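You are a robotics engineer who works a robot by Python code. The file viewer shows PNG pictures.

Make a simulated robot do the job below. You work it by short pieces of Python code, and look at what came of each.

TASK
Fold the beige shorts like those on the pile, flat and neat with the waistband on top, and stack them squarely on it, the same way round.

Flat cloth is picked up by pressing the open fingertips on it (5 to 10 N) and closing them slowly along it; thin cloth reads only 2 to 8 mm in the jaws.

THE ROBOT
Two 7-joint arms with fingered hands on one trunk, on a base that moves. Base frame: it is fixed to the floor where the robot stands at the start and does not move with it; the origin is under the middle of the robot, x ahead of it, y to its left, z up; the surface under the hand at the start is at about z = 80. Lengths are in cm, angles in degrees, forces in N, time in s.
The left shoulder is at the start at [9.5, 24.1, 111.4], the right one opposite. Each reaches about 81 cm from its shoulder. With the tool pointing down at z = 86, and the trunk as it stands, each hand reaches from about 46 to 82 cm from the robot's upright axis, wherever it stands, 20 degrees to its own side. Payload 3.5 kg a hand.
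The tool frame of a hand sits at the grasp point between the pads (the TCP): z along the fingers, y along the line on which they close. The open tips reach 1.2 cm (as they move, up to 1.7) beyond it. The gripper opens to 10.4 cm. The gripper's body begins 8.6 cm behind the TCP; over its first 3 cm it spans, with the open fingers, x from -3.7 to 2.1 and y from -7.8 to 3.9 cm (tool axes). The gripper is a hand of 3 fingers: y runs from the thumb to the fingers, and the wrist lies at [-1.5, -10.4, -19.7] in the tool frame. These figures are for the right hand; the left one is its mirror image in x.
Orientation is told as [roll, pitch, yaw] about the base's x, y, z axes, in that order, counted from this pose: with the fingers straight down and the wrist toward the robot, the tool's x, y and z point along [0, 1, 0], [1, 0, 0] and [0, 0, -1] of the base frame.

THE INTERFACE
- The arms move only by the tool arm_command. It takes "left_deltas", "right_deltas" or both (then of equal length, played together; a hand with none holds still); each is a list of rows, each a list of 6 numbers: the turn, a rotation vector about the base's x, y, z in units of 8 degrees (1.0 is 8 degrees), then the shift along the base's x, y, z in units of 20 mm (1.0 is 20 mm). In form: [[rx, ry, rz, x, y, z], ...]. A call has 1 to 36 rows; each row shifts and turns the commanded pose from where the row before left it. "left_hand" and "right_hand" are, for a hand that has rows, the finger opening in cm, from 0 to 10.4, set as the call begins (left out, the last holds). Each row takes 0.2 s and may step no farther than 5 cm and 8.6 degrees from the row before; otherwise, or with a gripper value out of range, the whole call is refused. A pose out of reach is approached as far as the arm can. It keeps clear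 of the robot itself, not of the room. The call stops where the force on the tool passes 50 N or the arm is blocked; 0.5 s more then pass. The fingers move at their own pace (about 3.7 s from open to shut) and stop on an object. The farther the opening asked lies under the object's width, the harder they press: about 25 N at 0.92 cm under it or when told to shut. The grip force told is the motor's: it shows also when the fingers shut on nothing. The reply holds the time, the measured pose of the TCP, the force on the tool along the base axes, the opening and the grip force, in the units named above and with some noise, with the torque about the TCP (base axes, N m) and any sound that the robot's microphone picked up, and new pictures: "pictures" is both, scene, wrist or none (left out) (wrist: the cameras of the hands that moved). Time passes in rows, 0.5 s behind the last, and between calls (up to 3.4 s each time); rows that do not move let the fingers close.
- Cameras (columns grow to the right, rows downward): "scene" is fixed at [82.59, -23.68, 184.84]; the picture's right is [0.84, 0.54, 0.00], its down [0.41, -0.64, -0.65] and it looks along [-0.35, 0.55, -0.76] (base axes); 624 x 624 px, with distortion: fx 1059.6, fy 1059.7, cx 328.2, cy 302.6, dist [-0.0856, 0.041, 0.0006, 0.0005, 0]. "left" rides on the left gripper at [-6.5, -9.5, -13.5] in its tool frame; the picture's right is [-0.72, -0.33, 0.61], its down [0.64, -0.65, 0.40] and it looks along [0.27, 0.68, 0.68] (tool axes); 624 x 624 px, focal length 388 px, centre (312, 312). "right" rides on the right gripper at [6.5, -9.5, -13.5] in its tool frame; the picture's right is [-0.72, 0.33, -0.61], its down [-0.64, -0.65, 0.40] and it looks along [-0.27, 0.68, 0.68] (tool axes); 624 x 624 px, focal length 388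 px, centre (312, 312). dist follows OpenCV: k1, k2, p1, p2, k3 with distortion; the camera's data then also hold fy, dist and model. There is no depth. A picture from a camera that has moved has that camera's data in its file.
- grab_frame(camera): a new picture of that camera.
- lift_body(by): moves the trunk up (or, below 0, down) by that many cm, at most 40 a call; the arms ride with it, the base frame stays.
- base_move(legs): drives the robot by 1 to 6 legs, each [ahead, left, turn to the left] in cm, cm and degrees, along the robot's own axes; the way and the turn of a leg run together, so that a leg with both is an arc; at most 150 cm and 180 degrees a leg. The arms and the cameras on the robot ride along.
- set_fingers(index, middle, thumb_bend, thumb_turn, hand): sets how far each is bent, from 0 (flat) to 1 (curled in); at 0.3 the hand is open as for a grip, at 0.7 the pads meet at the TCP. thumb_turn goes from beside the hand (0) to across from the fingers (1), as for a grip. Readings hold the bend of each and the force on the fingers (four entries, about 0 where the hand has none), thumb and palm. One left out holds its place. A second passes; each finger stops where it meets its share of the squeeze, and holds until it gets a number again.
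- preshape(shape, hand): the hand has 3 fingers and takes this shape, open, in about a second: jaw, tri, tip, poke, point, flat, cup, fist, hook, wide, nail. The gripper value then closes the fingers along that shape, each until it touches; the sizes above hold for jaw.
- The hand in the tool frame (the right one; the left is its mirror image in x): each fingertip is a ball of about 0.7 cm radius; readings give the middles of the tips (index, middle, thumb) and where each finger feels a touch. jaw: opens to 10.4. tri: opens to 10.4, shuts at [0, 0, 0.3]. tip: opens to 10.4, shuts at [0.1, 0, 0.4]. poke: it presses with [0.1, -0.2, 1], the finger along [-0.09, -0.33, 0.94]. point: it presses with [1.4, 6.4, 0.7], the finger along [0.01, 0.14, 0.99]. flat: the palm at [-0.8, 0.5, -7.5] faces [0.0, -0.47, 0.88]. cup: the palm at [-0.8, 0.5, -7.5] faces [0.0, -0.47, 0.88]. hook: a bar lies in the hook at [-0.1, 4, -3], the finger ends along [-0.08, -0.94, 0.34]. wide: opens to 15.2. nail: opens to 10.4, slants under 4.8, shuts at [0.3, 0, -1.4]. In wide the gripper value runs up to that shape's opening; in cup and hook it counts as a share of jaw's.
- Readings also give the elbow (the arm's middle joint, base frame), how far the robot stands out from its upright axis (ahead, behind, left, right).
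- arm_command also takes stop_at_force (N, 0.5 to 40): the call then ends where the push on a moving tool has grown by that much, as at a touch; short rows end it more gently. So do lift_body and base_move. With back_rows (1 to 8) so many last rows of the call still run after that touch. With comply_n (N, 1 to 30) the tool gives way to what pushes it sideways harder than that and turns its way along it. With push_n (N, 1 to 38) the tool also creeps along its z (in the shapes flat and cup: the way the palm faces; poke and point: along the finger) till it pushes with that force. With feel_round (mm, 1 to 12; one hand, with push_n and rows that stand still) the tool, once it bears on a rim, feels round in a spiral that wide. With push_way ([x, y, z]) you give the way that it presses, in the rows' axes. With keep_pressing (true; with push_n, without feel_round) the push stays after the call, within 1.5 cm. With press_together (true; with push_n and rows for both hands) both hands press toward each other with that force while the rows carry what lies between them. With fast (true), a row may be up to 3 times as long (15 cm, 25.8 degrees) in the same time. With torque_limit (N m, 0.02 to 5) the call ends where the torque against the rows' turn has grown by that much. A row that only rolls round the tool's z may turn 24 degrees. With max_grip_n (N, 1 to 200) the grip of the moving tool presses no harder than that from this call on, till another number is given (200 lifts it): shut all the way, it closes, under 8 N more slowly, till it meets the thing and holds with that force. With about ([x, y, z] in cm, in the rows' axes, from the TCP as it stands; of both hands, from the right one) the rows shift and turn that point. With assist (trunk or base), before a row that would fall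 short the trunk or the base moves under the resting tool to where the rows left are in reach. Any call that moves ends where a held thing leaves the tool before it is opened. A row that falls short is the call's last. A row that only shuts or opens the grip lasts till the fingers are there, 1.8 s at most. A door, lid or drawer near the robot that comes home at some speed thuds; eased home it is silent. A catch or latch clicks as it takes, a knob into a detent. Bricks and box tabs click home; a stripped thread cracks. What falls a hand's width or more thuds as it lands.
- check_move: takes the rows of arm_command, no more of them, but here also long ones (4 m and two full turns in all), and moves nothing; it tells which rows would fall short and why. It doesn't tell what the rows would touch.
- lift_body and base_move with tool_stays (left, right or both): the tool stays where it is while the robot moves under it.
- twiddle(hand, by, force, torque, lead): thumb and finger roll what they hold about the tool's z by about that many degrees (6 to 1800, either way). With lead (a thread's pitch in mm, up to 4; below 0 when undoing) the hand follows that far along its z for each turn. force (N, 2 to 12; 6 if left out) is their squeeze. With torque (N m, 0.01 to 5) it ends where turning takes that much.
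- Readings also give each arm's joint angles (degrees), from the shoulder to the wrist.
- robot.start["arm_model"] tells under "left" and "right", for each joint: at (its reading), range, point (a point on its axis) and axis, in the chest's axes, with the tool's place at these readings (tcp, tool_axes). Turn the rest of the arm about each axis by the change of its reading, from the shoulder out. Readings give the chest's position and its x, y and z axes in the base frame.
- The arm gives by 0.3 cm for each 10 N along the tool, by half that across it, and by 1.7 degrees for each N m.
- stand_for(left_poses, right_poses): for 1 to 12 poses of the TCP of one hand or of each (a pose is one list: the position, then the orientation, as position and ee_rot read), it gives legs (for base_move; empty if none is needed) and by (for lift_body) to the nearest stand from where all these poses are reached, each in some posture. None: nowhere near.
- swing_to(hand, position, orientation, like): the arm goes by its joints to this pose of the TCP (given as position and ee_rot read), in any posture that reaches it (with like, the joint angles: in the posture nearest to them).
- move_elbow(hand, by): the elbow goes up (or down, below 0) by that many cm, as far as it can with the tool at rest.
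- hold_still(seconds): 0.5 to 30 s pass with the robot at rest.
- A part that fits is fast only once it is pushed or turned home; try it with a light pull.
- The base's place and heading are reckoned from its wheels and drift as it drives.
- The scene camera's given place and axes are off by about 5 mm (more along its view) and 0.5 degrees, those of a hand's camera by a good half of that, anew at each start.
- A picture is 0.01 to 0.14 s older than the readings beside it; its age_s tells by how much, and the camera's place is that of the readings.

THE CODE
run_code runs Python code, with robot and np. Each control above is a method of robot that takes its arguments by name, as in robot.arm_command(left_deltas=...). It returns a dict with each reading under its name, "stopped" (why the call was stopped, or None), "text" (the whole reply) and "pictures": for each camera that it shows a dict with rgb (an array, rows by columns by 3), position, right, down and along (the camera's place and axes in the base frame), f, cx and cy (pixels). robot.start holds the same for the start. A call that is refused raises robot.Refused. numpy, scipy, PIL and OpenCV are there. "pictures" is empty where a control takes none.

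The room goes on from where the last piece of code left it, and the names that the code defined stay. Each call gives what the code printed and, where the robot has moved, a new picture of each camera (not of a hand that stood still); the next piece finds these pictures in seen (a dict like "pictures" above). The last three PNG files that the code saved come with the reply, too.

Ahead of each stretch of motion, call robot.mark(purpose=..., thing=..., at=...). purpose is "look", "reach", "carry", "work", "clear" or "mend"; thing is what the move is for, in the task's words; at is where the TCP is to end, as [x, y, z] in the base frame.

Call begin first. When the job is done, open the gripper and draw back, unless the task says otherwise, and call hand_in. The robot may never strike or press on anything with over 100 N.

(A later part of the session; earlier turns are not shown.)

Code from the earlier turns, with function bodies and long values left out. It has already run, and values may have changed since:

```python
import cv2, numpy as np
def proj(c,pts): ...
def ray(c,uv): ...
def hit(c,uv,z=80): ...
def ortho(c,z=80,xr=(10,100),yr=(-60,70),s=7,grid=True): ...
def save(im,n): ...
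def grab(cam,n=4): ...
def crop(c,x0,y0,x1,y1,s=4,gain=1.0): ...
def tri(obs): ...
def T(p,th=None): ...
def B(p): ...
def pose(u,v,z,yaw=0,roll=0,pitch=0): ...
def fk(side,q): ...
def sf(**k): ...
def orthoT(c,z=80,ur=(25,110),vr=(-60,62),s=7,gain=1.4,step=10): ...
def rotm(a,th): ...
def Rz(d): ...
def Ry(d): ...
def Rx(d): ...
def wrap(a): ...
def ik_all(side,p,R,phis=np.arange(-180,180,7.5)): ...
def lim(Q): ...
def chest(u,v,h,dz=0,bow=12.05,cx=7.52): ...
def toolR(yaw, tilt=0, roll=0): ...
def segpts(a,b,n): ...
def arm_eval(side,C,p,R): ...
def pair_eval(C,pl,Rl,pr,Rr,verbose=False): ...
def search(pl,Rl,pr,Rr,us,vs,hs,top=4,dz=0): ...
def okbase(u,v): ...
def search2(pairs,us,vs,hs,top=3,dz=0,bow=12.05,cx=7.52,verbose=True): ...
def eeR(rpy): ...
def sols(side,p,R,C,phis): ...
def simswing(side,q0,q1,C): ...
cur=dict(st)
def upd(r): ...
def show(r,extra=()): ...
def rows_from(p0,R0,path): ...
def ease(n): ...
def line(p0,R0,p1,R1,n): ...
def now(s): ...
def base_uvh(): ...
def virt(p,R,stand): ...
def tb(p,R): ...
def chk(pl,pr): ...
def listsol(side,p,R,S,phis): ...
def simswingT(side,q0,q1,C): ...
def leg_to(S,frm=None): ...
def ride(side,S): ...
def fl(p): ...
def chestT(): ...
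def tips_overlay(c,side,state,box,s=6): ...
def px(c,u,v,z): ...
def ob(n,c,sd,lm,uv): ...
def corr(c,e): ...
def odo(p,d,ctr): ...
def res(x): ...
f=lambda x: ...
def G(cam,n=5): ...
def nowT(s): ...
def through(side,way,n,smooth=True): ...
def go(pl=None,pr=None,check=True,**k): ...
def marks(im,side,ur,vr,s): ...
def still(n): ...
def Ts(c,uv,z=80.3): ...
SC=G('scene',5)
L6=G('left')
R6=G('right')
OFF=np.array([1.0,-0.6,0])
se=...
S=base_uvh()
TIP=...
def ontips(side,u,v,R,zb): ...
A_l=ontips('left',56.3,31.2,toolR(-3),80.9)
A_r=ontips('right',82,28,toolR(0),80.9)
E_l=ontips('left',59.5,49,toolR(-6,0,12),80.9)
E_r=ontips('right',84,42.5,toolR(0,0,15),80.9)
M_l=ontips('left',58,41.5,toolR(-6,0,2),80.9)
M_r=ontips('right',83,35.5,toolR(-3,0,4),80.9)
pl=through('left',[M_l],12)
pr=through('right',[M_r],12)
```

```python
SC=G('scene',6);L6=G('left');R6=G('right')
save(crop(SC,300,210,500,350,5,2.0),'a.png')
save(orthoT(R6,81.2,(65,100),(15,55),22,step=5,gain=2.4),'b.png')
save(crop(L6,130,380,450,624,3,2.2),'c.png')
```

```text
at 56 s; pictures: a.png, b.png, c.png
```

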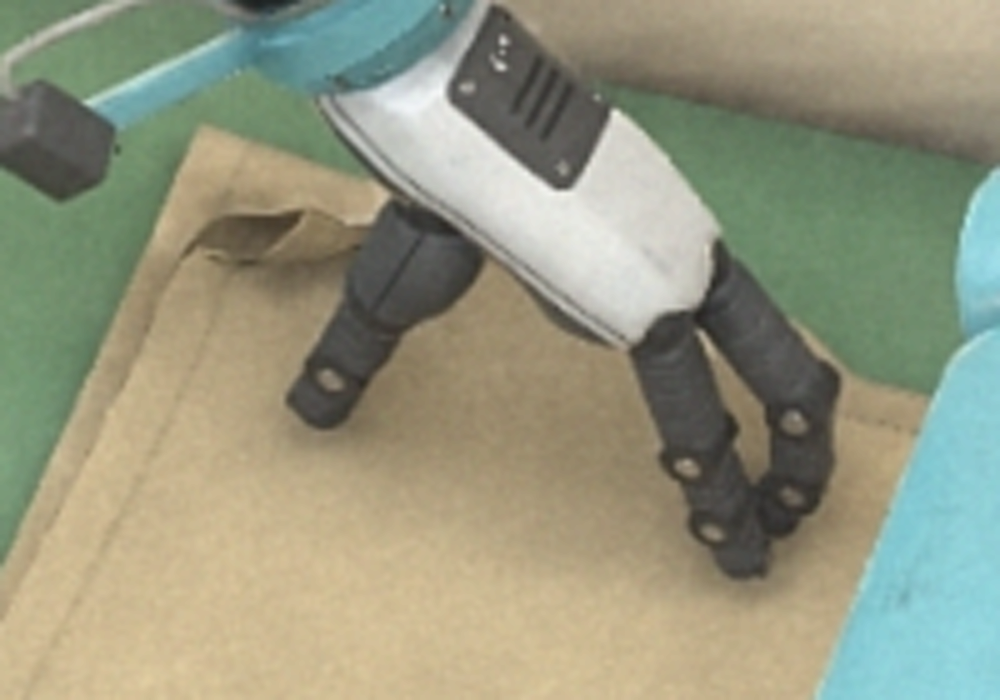

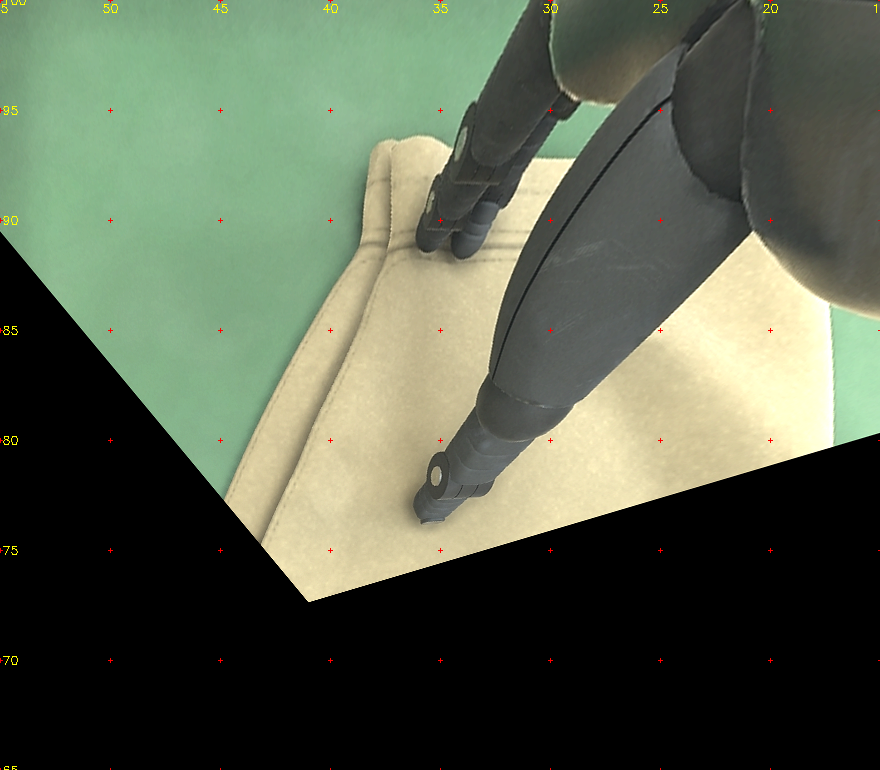

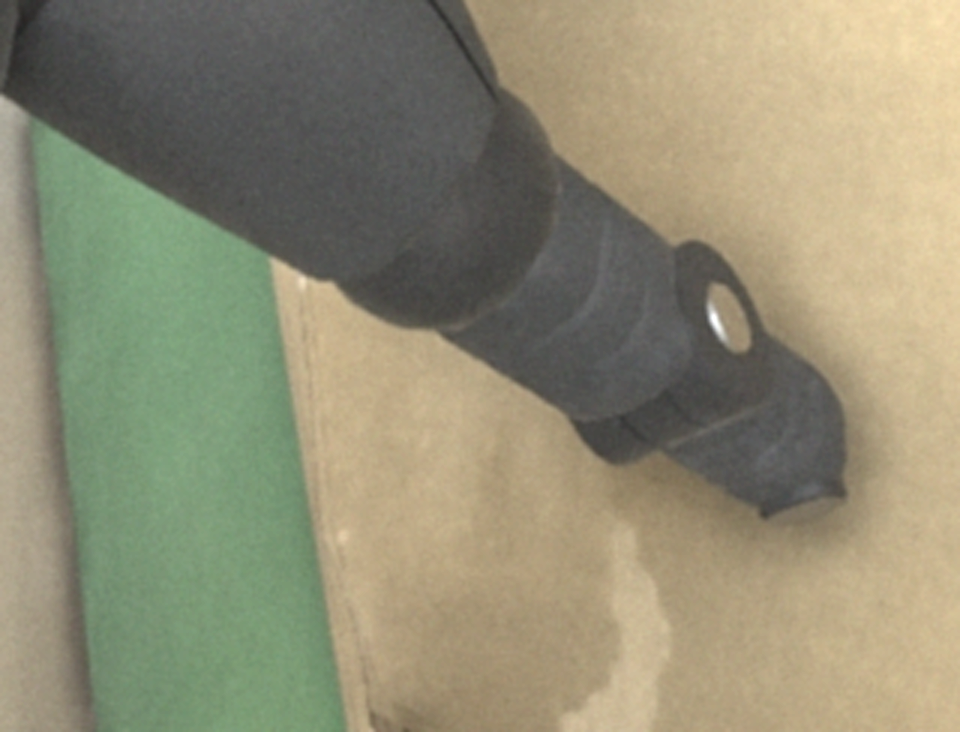

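```python
pl=through('left',[ontips('left',55.8,44.5,toolR(-4,0,6),80.85),ontips('left',52.4,50.3,toolR(0,0,15),80.85)],13)
pr=through('right',[ontips('right',83.7,42.8,toolR(0,0,15),80.85)],13)
pl+=line(*pl[-1],*tb((54,49,90),toolR(0,0,12)),5);pr+=line(*pr[-1],*tb((83,41,89),toolR(5,0,12)),5)
robot.mark(purpose='mend',thing='beige shorts',at=fl(pl[-1][0]))
r=go(pl,pr)
SC=G('scene',6);L6=G('left');R6=G('right')
save(crop(SC,260,210,500,420,4,2.0),'a.png')
save(orthoT(R6,81.2,(65,100),(15,55),22,step=5,gain=2.4),'b.png')
```

```text
t 60.3 stopped None base [15.96, 3.43, 71.6] chest [18.22, 10.73, 111.87]
  left uvz [53.97 49.07 90.06] rot [12.4, -0.2, 16.1] F [-0.7, -0.5, -0.2] gap 10.15 grip 0.1 elbow [ 15.7  47.5 112.5] q [104.7, 13.0, -97.7, 77.0, 74.3, -49.0, 12.5]
  right uvz [83.04 40.95 89.  ] rot [12.5, -0.3, 20.9] F [-0.1, 0.8, -0.3] gap 9.88 grip 0.0 elbow [ 67.    7.4 103.7] q [82.5, 30.1, -58.7, 64.8, 31.1, -82.0, 81.5]
at 60 s; pictures: scene, right, left, a.png, b.png
```

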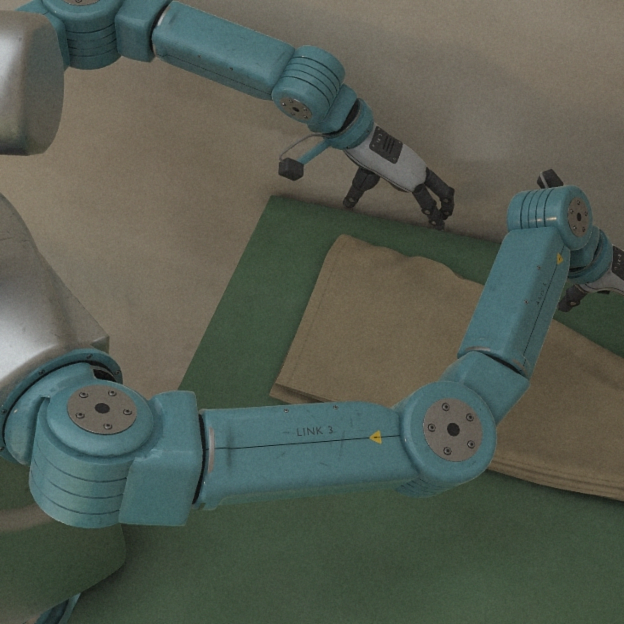

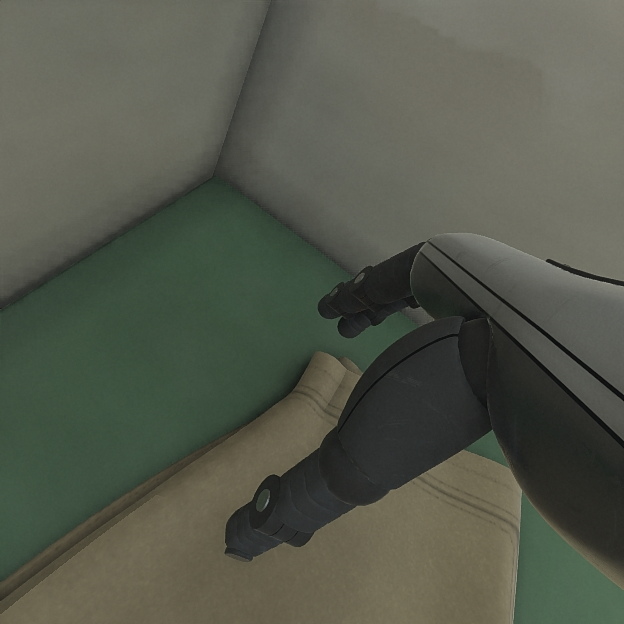

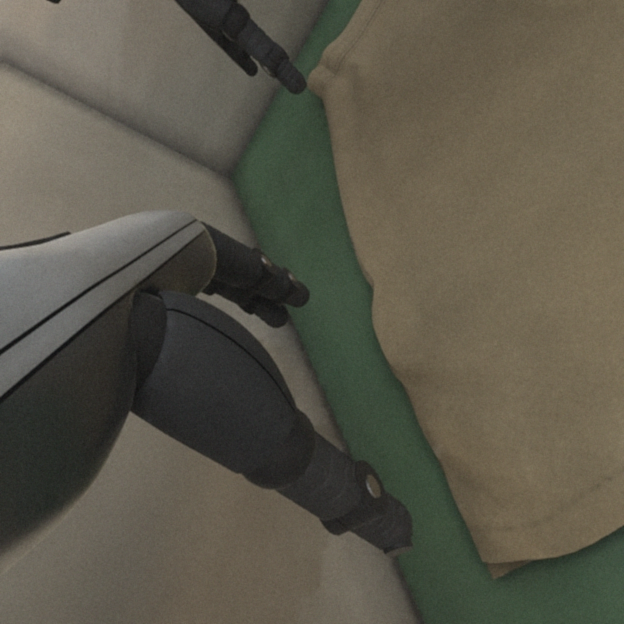

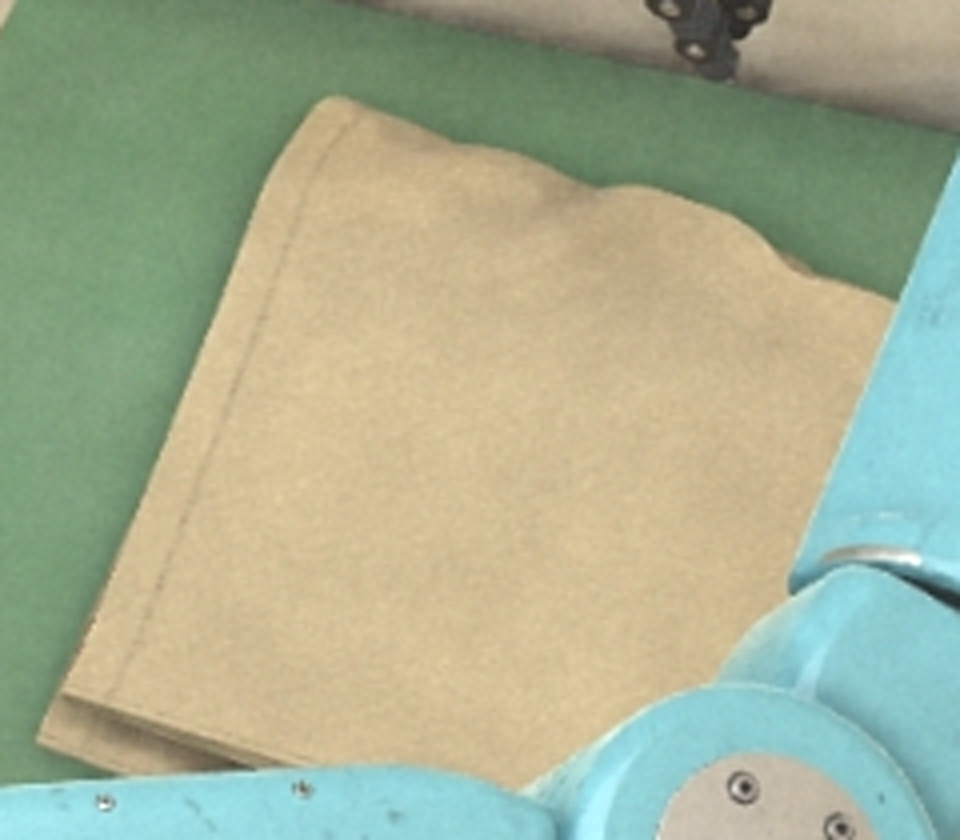

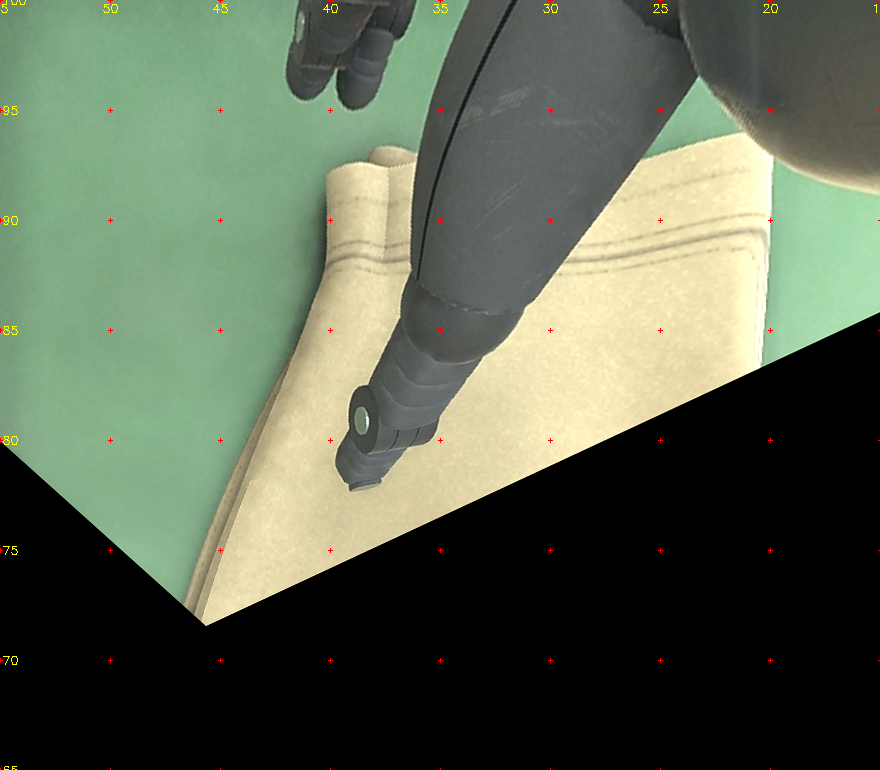

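```python
save(orthoT(SC,81,(35,95),(10,60),16,step=5,gain=1.9),'a.png')
save(orthoT(L6,81,(35,100),(10,60),16,step=5,gain=1.9),'b.png')
save(crop(L6,340,250,624,624,3,2.2),'c.png')
```

```text
at 60 s; pictures: a.png, b.png, c.png
```

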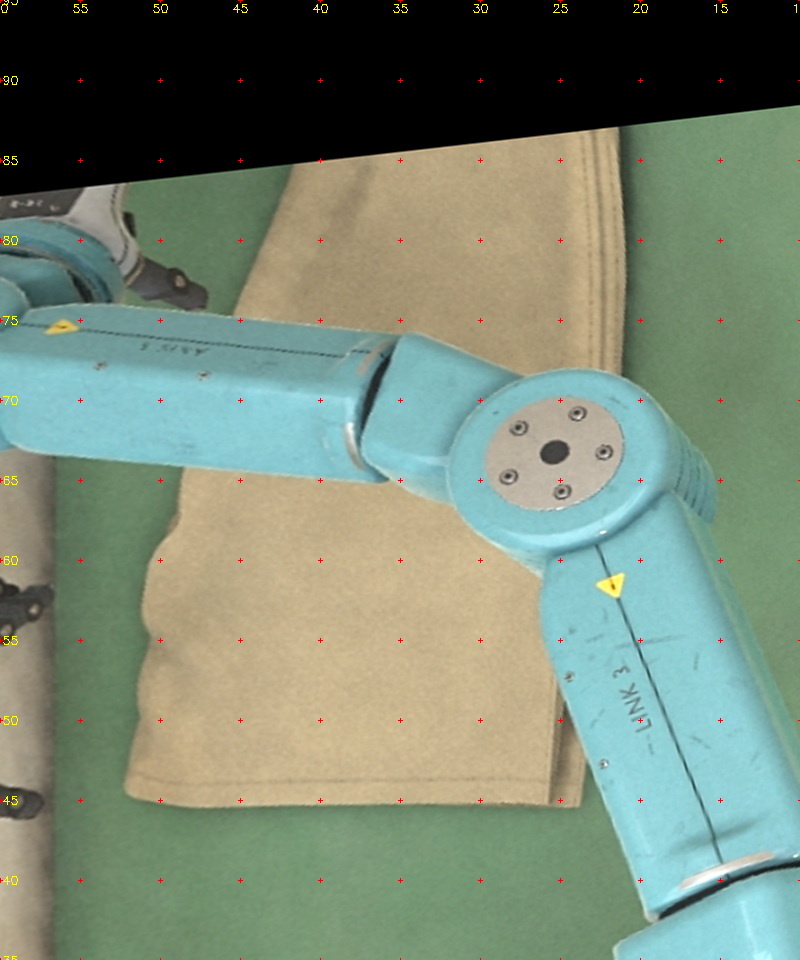

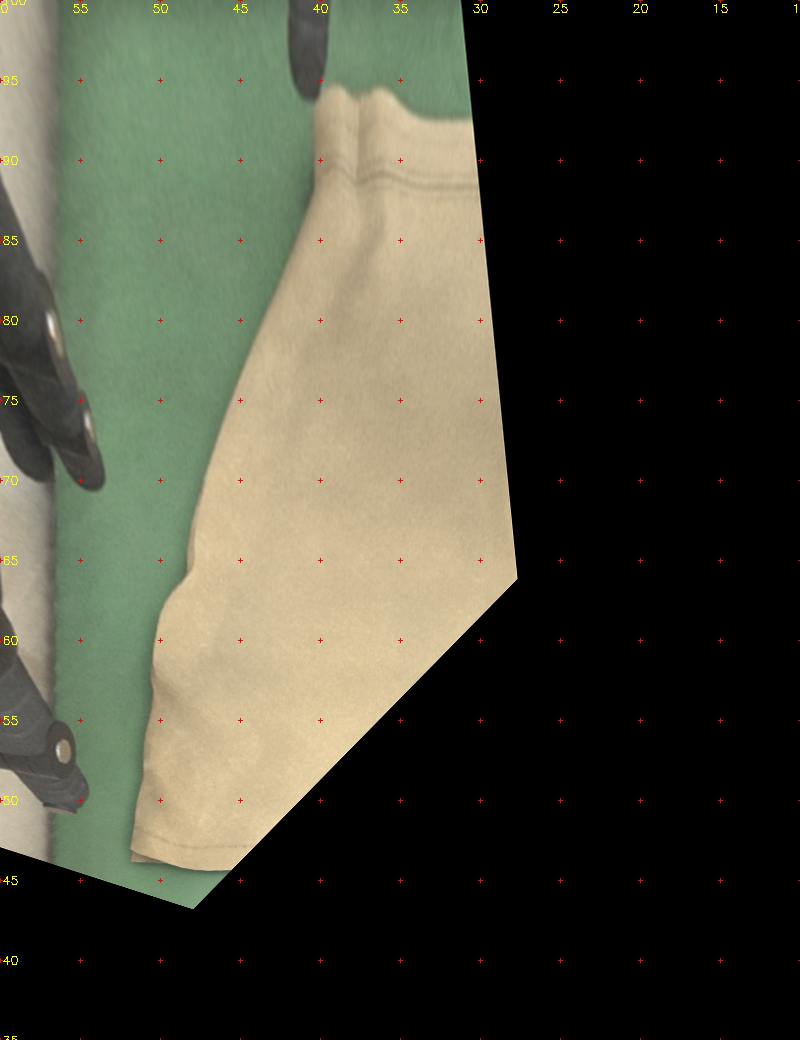

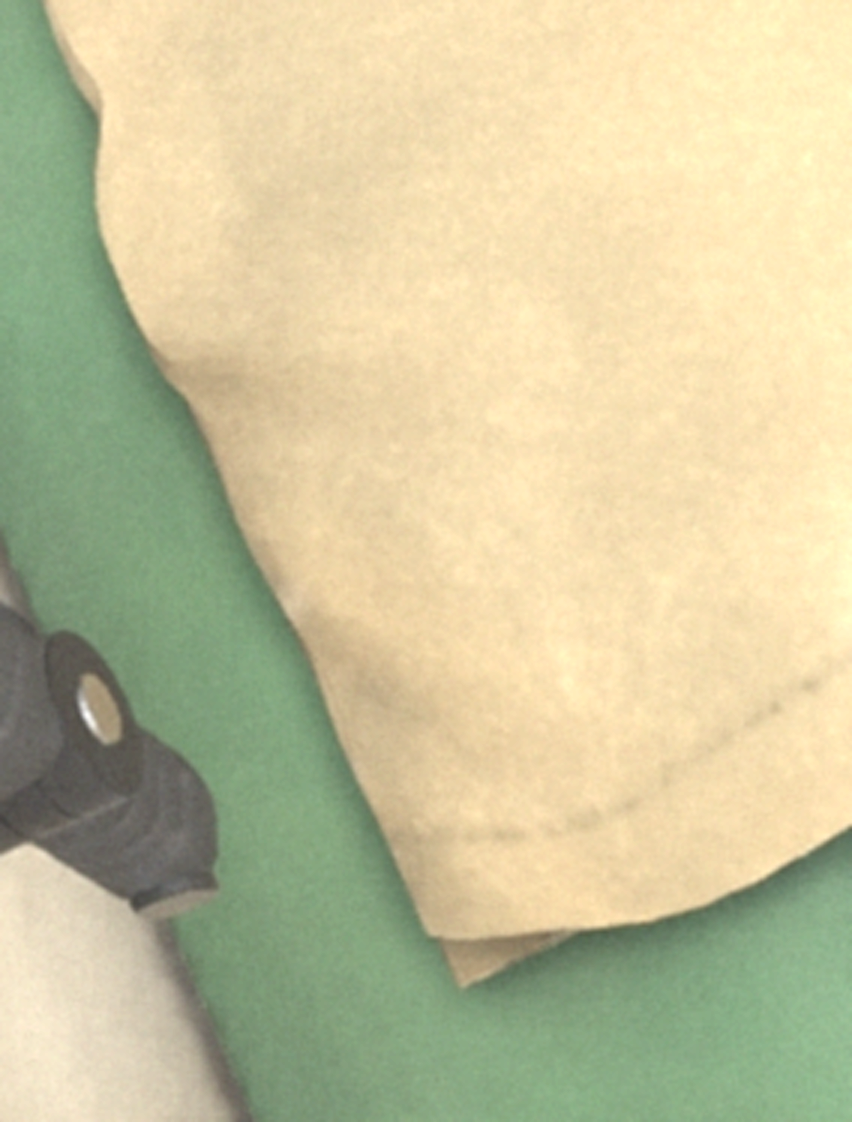

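```python
Ct=chestT()
def one(side,p,R,C):
    A=arm_eval(side,C,np.array(p,float),R)
    if A is None: print(p,'none');return
    ok=(A['Q'][:,5]<0)&(np.abs(A['Q'][:,1])<90)&(A['ph']>0)
    s=np.where(ok,np.minimum.reduce([A['body'],A['wall'],A['tab'],A['lim']/2]),-99);k=np.argmax(s)
    print(p,'score %.1f'%s[k],A['Q'][k].round(0),'phi',A['ph'][k],'range',A['ph'][ok].min() if ok.any() else None,A['ph'][ok].max() if ok.any() else None,'d %.1f body %.1f'%(A['d'],A['body'][k]),'elbow',A['P'][k,3].round(0))
for p,tl in [((90,29.5,81.5),0),((78,29.5,96),0),((66,29.5,104),15),((54,29.5,95),25),((44,29.5,85),0),((44,29.5,85),20),((44,29.5,85),40),((36,29.5,82.5),0)]:
    one('right',p,toolR(0,tl),Ct)
print()
for p,y in [((20,42,100),60),((14,42,100),80),((25,46,100),45),((30,48,105),30),((65,34,82),0)]:
    one('left',p,toolR(y),Ct)
```

```text
(90, 29.5, 81.5) score 14.3 [ 91.  42. -90.  62.  49. -73.  85.] phi 90.0 range 7.5 135.0 d 52.7 body 14.3 elbow [ 70.   2. 107.]
(78, 29.5, 96) score 12.5 [ 123.   45. -112.   94.   68.  -90.  103.] phi 105.0 range 67.5 127.5 d 43.8 body 14.0 elbow [ 70.   0. 119.]
(66, 29.5, 104) score 9.3 [ 148.   25. -127.  112.   83.  -96.  128.] phi 135.0 range 120.0 150.0 d 37.2 body 9.3 elbow [ 62.   4. 130.]
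(54, 29.5, 95) score 3.8 [ 139.   -3. -128.  117.   90. -101.  160.] phi 150.0 range 142.5 172.5 d 35.4 body 3.8 elbow [ 52.  16. 128.]
(44, 29.5, 85) score 3.2 [ 107.    5. -107.  114.   78. -109.  164.] phi 112.5 range 112.5 165.0 d 36.3 body 7.7 elbow [ 58.  18. 113.]
(44, 29.5, 85) score -99.0 [ 116.  -15. -122.  107.  -93.  108.   -7.] phi 135.0 range None None d 39.2 body 2.9 elbow [ 49.  22. 117.]
(44, 29.5, 85) none
(36, 29.5, 82.5) score -99.0 [ 103.  -10. -108.  107. -100.  109.   -8.] phi 112.5 range None None d 39.4 body 4.6 elbow [ 51.  22. 111.]

(20, 42, 100) none
(14, 42, 100) none
(25, 46, 100) score 2.2 [104.  61. -71. 140.  72. -89.  67.] phi 82.5 range 60.0 120.0 d 25.5 body 11.4 elbow [ -9.  49. 113.]
(30, 48, 105) score 6.6 [ 153.   50. -123.  123.   95.  -54.   47.] phi 112.5 range 52.5 127.5 d 32.7 body 13.6 elbow [ -8.  45. 127.]
(65, 34, 82) score 3.1 [ 89. -17. -90.  46.  73. -47.  11.] phi 90.0 range 52.5 127.5 d 55.7 body 3.2 elbow [ 27.  37. 105.]
at 60 s; pictures: none, as the robot has not moved
```

```python
for p,y in [((37,44,100),35),((37,42,102),45)]: one('left',p,toolR(y),Ct)
listsol('left',(37,44,100),toolR(35),base_uvh(),[60,75,90,105,120])
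pl=through('left',[((46,46.5,97),toolR(18,0,6)),((37,43.5,101),toolR(35))],11)
pr=through('right',[((88,32,87.5),toolR(2,0,3)),((89.3,29.6,85),toolR(0))],11)
u,v,h=base_uvh();S3=(u-15,v,h)
chk(pl+[pl[-1]]*6,pr+[tb((89.3,29.6,81),toolR(0)),tb((80,29.6,96),toolR(0)),tb((75,29.6,100),toolR(0)),virt((55,29.6,92),toolR(0),S3),virt((49,29.6,85),toolR(0),S3),virt((40,29.6,82.5),toolR(0),S3)])
robot.mark(purpose='reach',thing='waistband of the beige shorts',at=fl(B([89.3,29.6,81.6])))
r=go(pl,pr,left_hand=5,right_hand=4.5)
R7=G('right');SC=G('scene')
save(marks(orthoT(R7,81.2,(76,100),(15,45),30,step=2,gain=2.2),'right',(76,100),(15,45),30),'a.png')
```

```text
(37, 44, 100) score 7.8 [ 152.   29. -129.  123.   83.  -44.   75.] phi 135.0 range 52.5 150.0 d 32.9 body 9.9 elbow [  2.  43. 131.]
(37, 42, 102) score 8.3 [ 151.   27. -121.  124.   85.  -57.   87.] phi 135.0 range 75.0 157.5 d 32.4 body 9.4 elbow [  3.  43. 132.]
left 60.0 [  81.   27.  -48.  122.   54. -107.   51.] elbow [  7.  49. 103.] lim 8.0
left 75.0 [ 93.  34. -62. 122.  62. -96.  58.] elbow [  5.  50. 108.] lim 19.0
left 90.0 [107.  39. -79. 122.  68. -84.  64.] elbow [  3.  50. 114.] lim 22.0
left 105.0 [124.  39. -97. 122.  74. -71.  68.] elbow [  1.  49. 120.] lim 22.0
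left 120.0 [ 139.   36. -114.  122.   79.  -58.   72.] elbow [  1.  47. 126.] lim 22.0
every row is in reach
t 62.9 stopped None base [15.97, 3.43, 71.6] chest [18.24, 10.83, 111.73]
  left uvz [ 37.    43.52 100.89] rot [-0.2, 0.0, 51.4] F [-0.3, -0.1, -0.1] gap 4.98 grip 0.0 elbow [  1.9  49.9 119.1] q [120.0, 38.8, -90.6, 123.0, 73.6, -75.7, 68.2]
  right uvz [89.26 29.69 84.89] rot [-0.4, 0.0, 16.4] F [0.0, 0.3, 1.2] gap 4.48 grip 0.1 elbow [ 69.1   2.1 102.7] q [78.2, 40.4, -58.6, 66.4, 31.6, -86.3, 73.9]
at 63 s; pictures: scene, right, left, a.png
```

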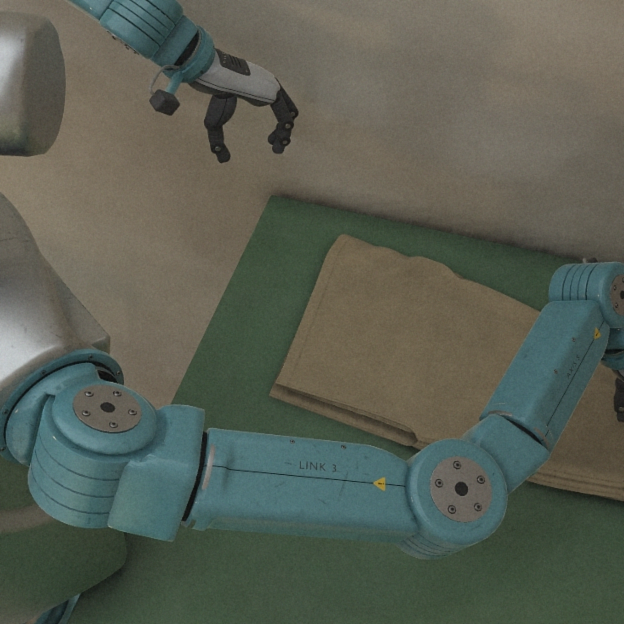

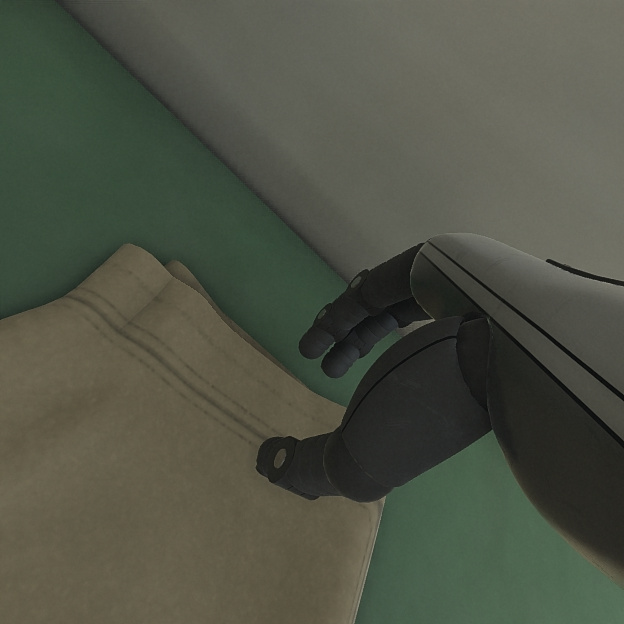

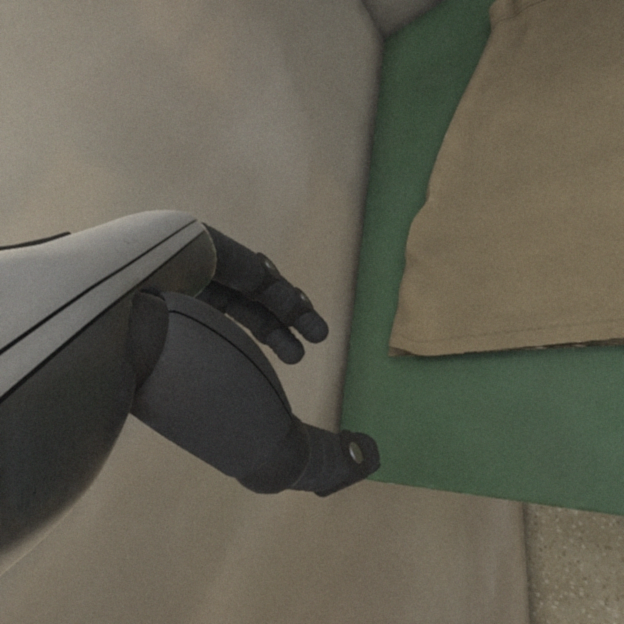

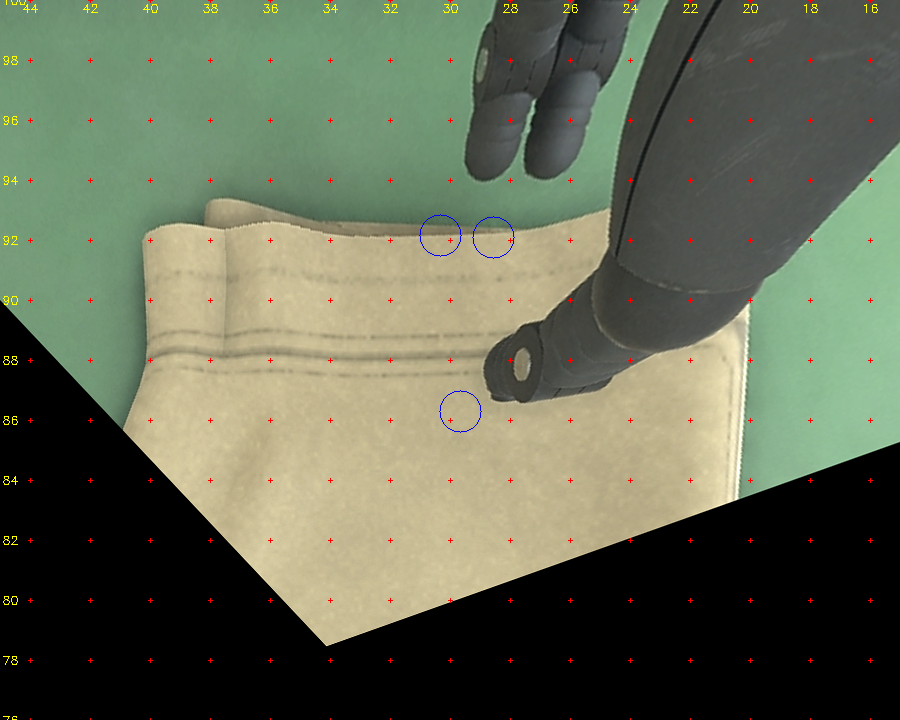

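```python
pr=through('right',[((89.1,29.7,82.8),toolR(0))],3)
robot.mark(purpose='reach',thing='waistband of the beige shorts',at=fl(B([89.1,29.7,81.6])))
r=upd(robot.arm_command(right_deltas=rows_from(*now('right'),pr)+still(7),push_n=8));show(r);print(r['right_wrist_torque'])
if 5<r['right_force'][2]<12:
    robot.mark(purpose='work',thing='waistband of the beige shorts',at=fl(cur['right_position']))
    r=upd(robot.arm_command(right_deltas=still(10),right_hand=0,push_n=8));show(r);print(r['right_fingertips'])
R7=G('right');SC=G('scene')
save(crop(R7,60,200,420,560,3,2.3),'a.png')
```

```text
t 65.4 stopped None base [15.97, 3.43, 71.6] chest [18.22, 10.8, 111.74]
  left uvz [ 36.98  43.51 100.91] rot [-0.2, 0.0, 51.3] F [-0.1, -0.1, -0.1] gap 4.98 grip 0.1 elbow [  1.9  49.9 119.1] q [120.1, 38.8, -90.6, 122.9, 73.7, -75.7, 68.1]
  right uvz [89.12 29.65 81.64] rot [0.1, 0.1, 16.4] F [0.4, -0.1, 2.7] gap 4.48 grip 0.0 elbow [ 68.7   1.9 101.3] q [74.8, 39.7, -58.6, 65.0, 30.2, -82.5, 75.7]
[-0.01, 0.09, 0.02]
at 65 s; pictures: scene, right, a.png
```

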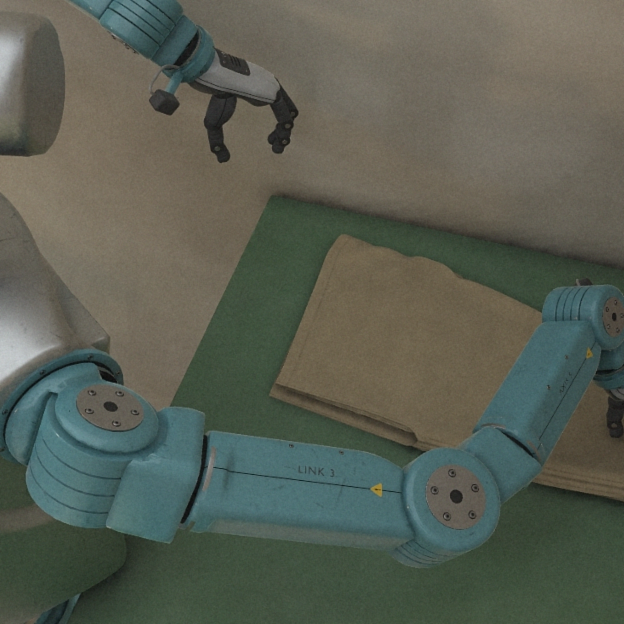

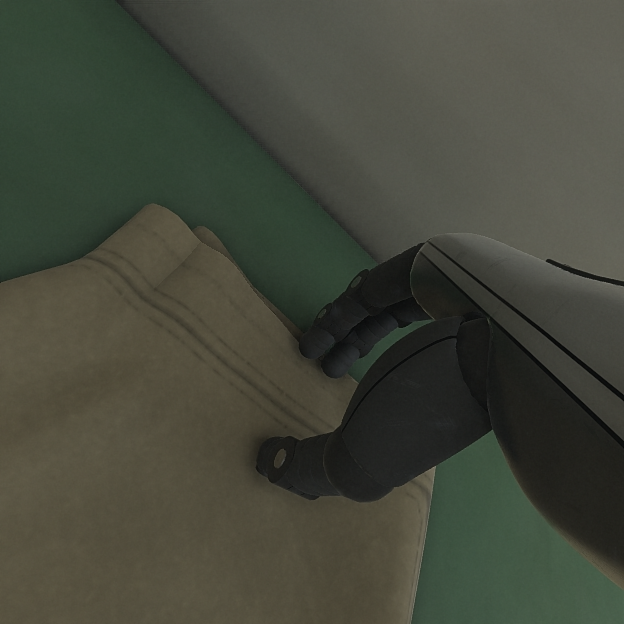

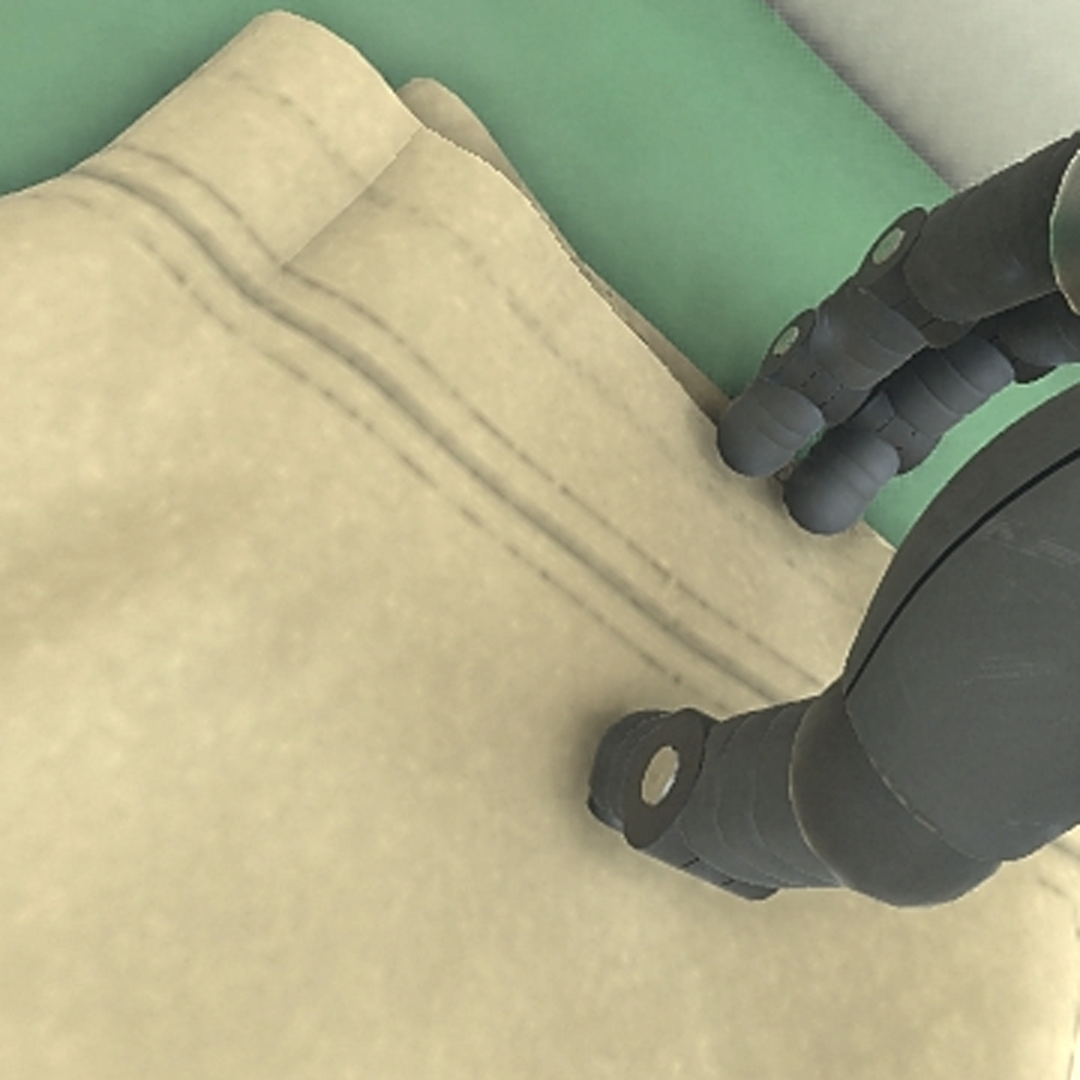

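```python
robot.mark(purpose='work',thing='waistband of the beige shorts',at=fl(cur['right_position']))
r=upd(robot.arm_command(right_deltas=still(6),push_n=8.5));show(r);print(r['right_wrist_torque'])
if 5<r['right_force'][2]<13:
    r=upd(robot.arm_command(right_deltas=still(10),right_hand=0,push_n=8.5));show(r);print(r['right_fingertips'])
R7=G('right');SC=G('scene')
save(crop(R7,60,200,420,560,3,2.3),'a.png')
```

```text
t 67.0 stopped None base [15.97, 3.43, 71.6] chest [18.18, 10.76, 111.74]
  left uvz [ 36.94  43.48 100.95] rot [-0.2, 0.0, 51.3] F [0.0, 0.0, 0.0] gap 4.98 grip 0.1 elbow [  1.9  49.9 119.1] q [120.1, 38.8, -90.5, 122.9, 73.8, -75.8, 68.1]
  right uvz [89.12 29.71 81.57] rot [0.2, -0.1, 16.4] F [0.6, -0.7, 8.2] gap 4.45 grip 0.1 elbow [ 68.6   2.  101.2] q [74.7, 39.5, -58.5, 64.7, 30.0, -82.2, 75.8]
[-0.09, 0.12, -0.01]
t 71.5 stopped None base [15.97, 3.43, 71.6] chest [18.17, 10.77, 111.74]
  left uvz [ 36.94  43.48 100.96] rot [-0.2, 0.0, 51.3] F [0.0, 0.0, 0.0] gap 4.98 grip 0.0 elbow [  1.9  49.9 119.1] q [120.1, 38.8, -90.5, 122.9, 73.8, -75.8, 68.1]
  right uvz [89.03 29.72 81.69] rot [0.4, 0.2, 16.4] F [0.0, -0.3, 8.6] gap 0.0 grip 25.4 elbow [ 68.6   1.9 101.3] q [74.7, 39.7, -58.3, 65.0, 30.2, -82.4, 75.6]
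[[0.58, -0.05, 0.3], [-1.16, 0.0, 0.28], [0.1, -2.13, 0.38]]
at 72 s; pictures: scene, right, a.png
```

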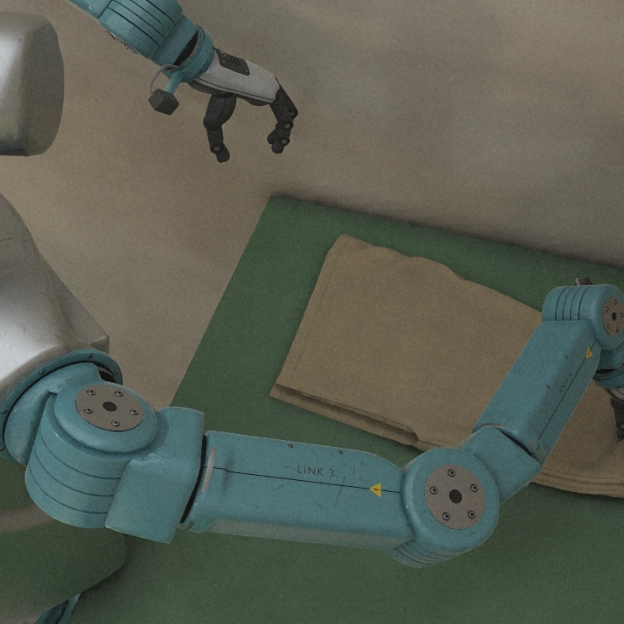

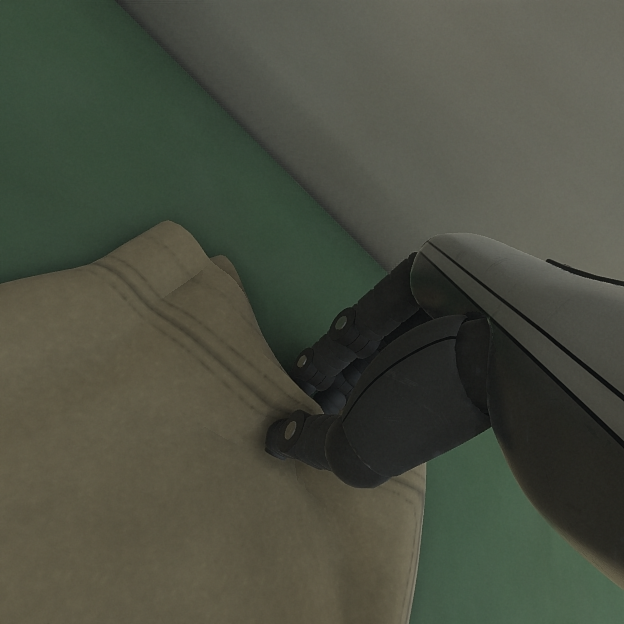

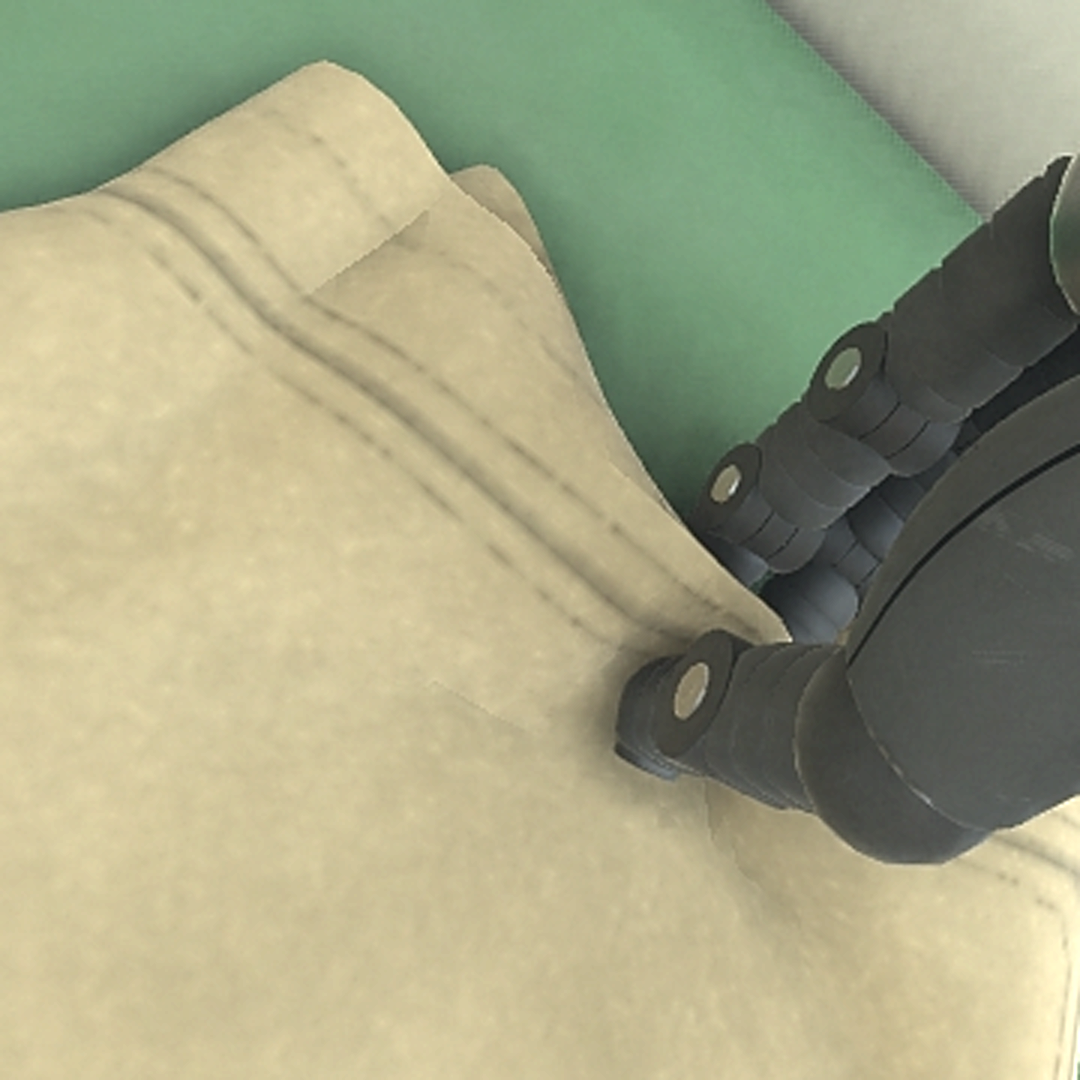

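```python
pr=through('right',[((86.8,29.8,87.5),toolR(0)),((81.5,30.2,93.3),toolR(0)),((75.3,30.6,96.6),toolR(0))],12)
robot.mark(purpose='work',thing='waistband of the beige shorts',at=fl(pr[-1][0]))
r=go(None,pr)
R7=G('right');SC=G('scene');L7=G('left')
save(L7['rgb'],'a.png')
```

```text
t 74.4 stopped None base [15.97, 3.43, 71.6] chest [18.26, 10.86, 111.67]
  left uvz [ 37.02  43.51 100.9 ] rot [-0.2, 0.1, 51.3] F [-0.3, -0.2, -0.2] gap 4.98 grip 0.2 elbow [  1.9  49.9 119.1] q [120.2, 38.8, -90.5, 122.9, 73.9, -75.8, 68.1]
  right uvz [75.32 30.51 96.08] rot [-0.3, -0.1, 15.9] F [0.4, 0.0, -0.6] gap 0.0 grip 25.0 elbow [ 69.9   2.9 107.3] q [90.0, 41.0, -64.1, 96.1, 42.9, -115.3, 91.9]
at 75 s; pictures: scene, right, a.png
```

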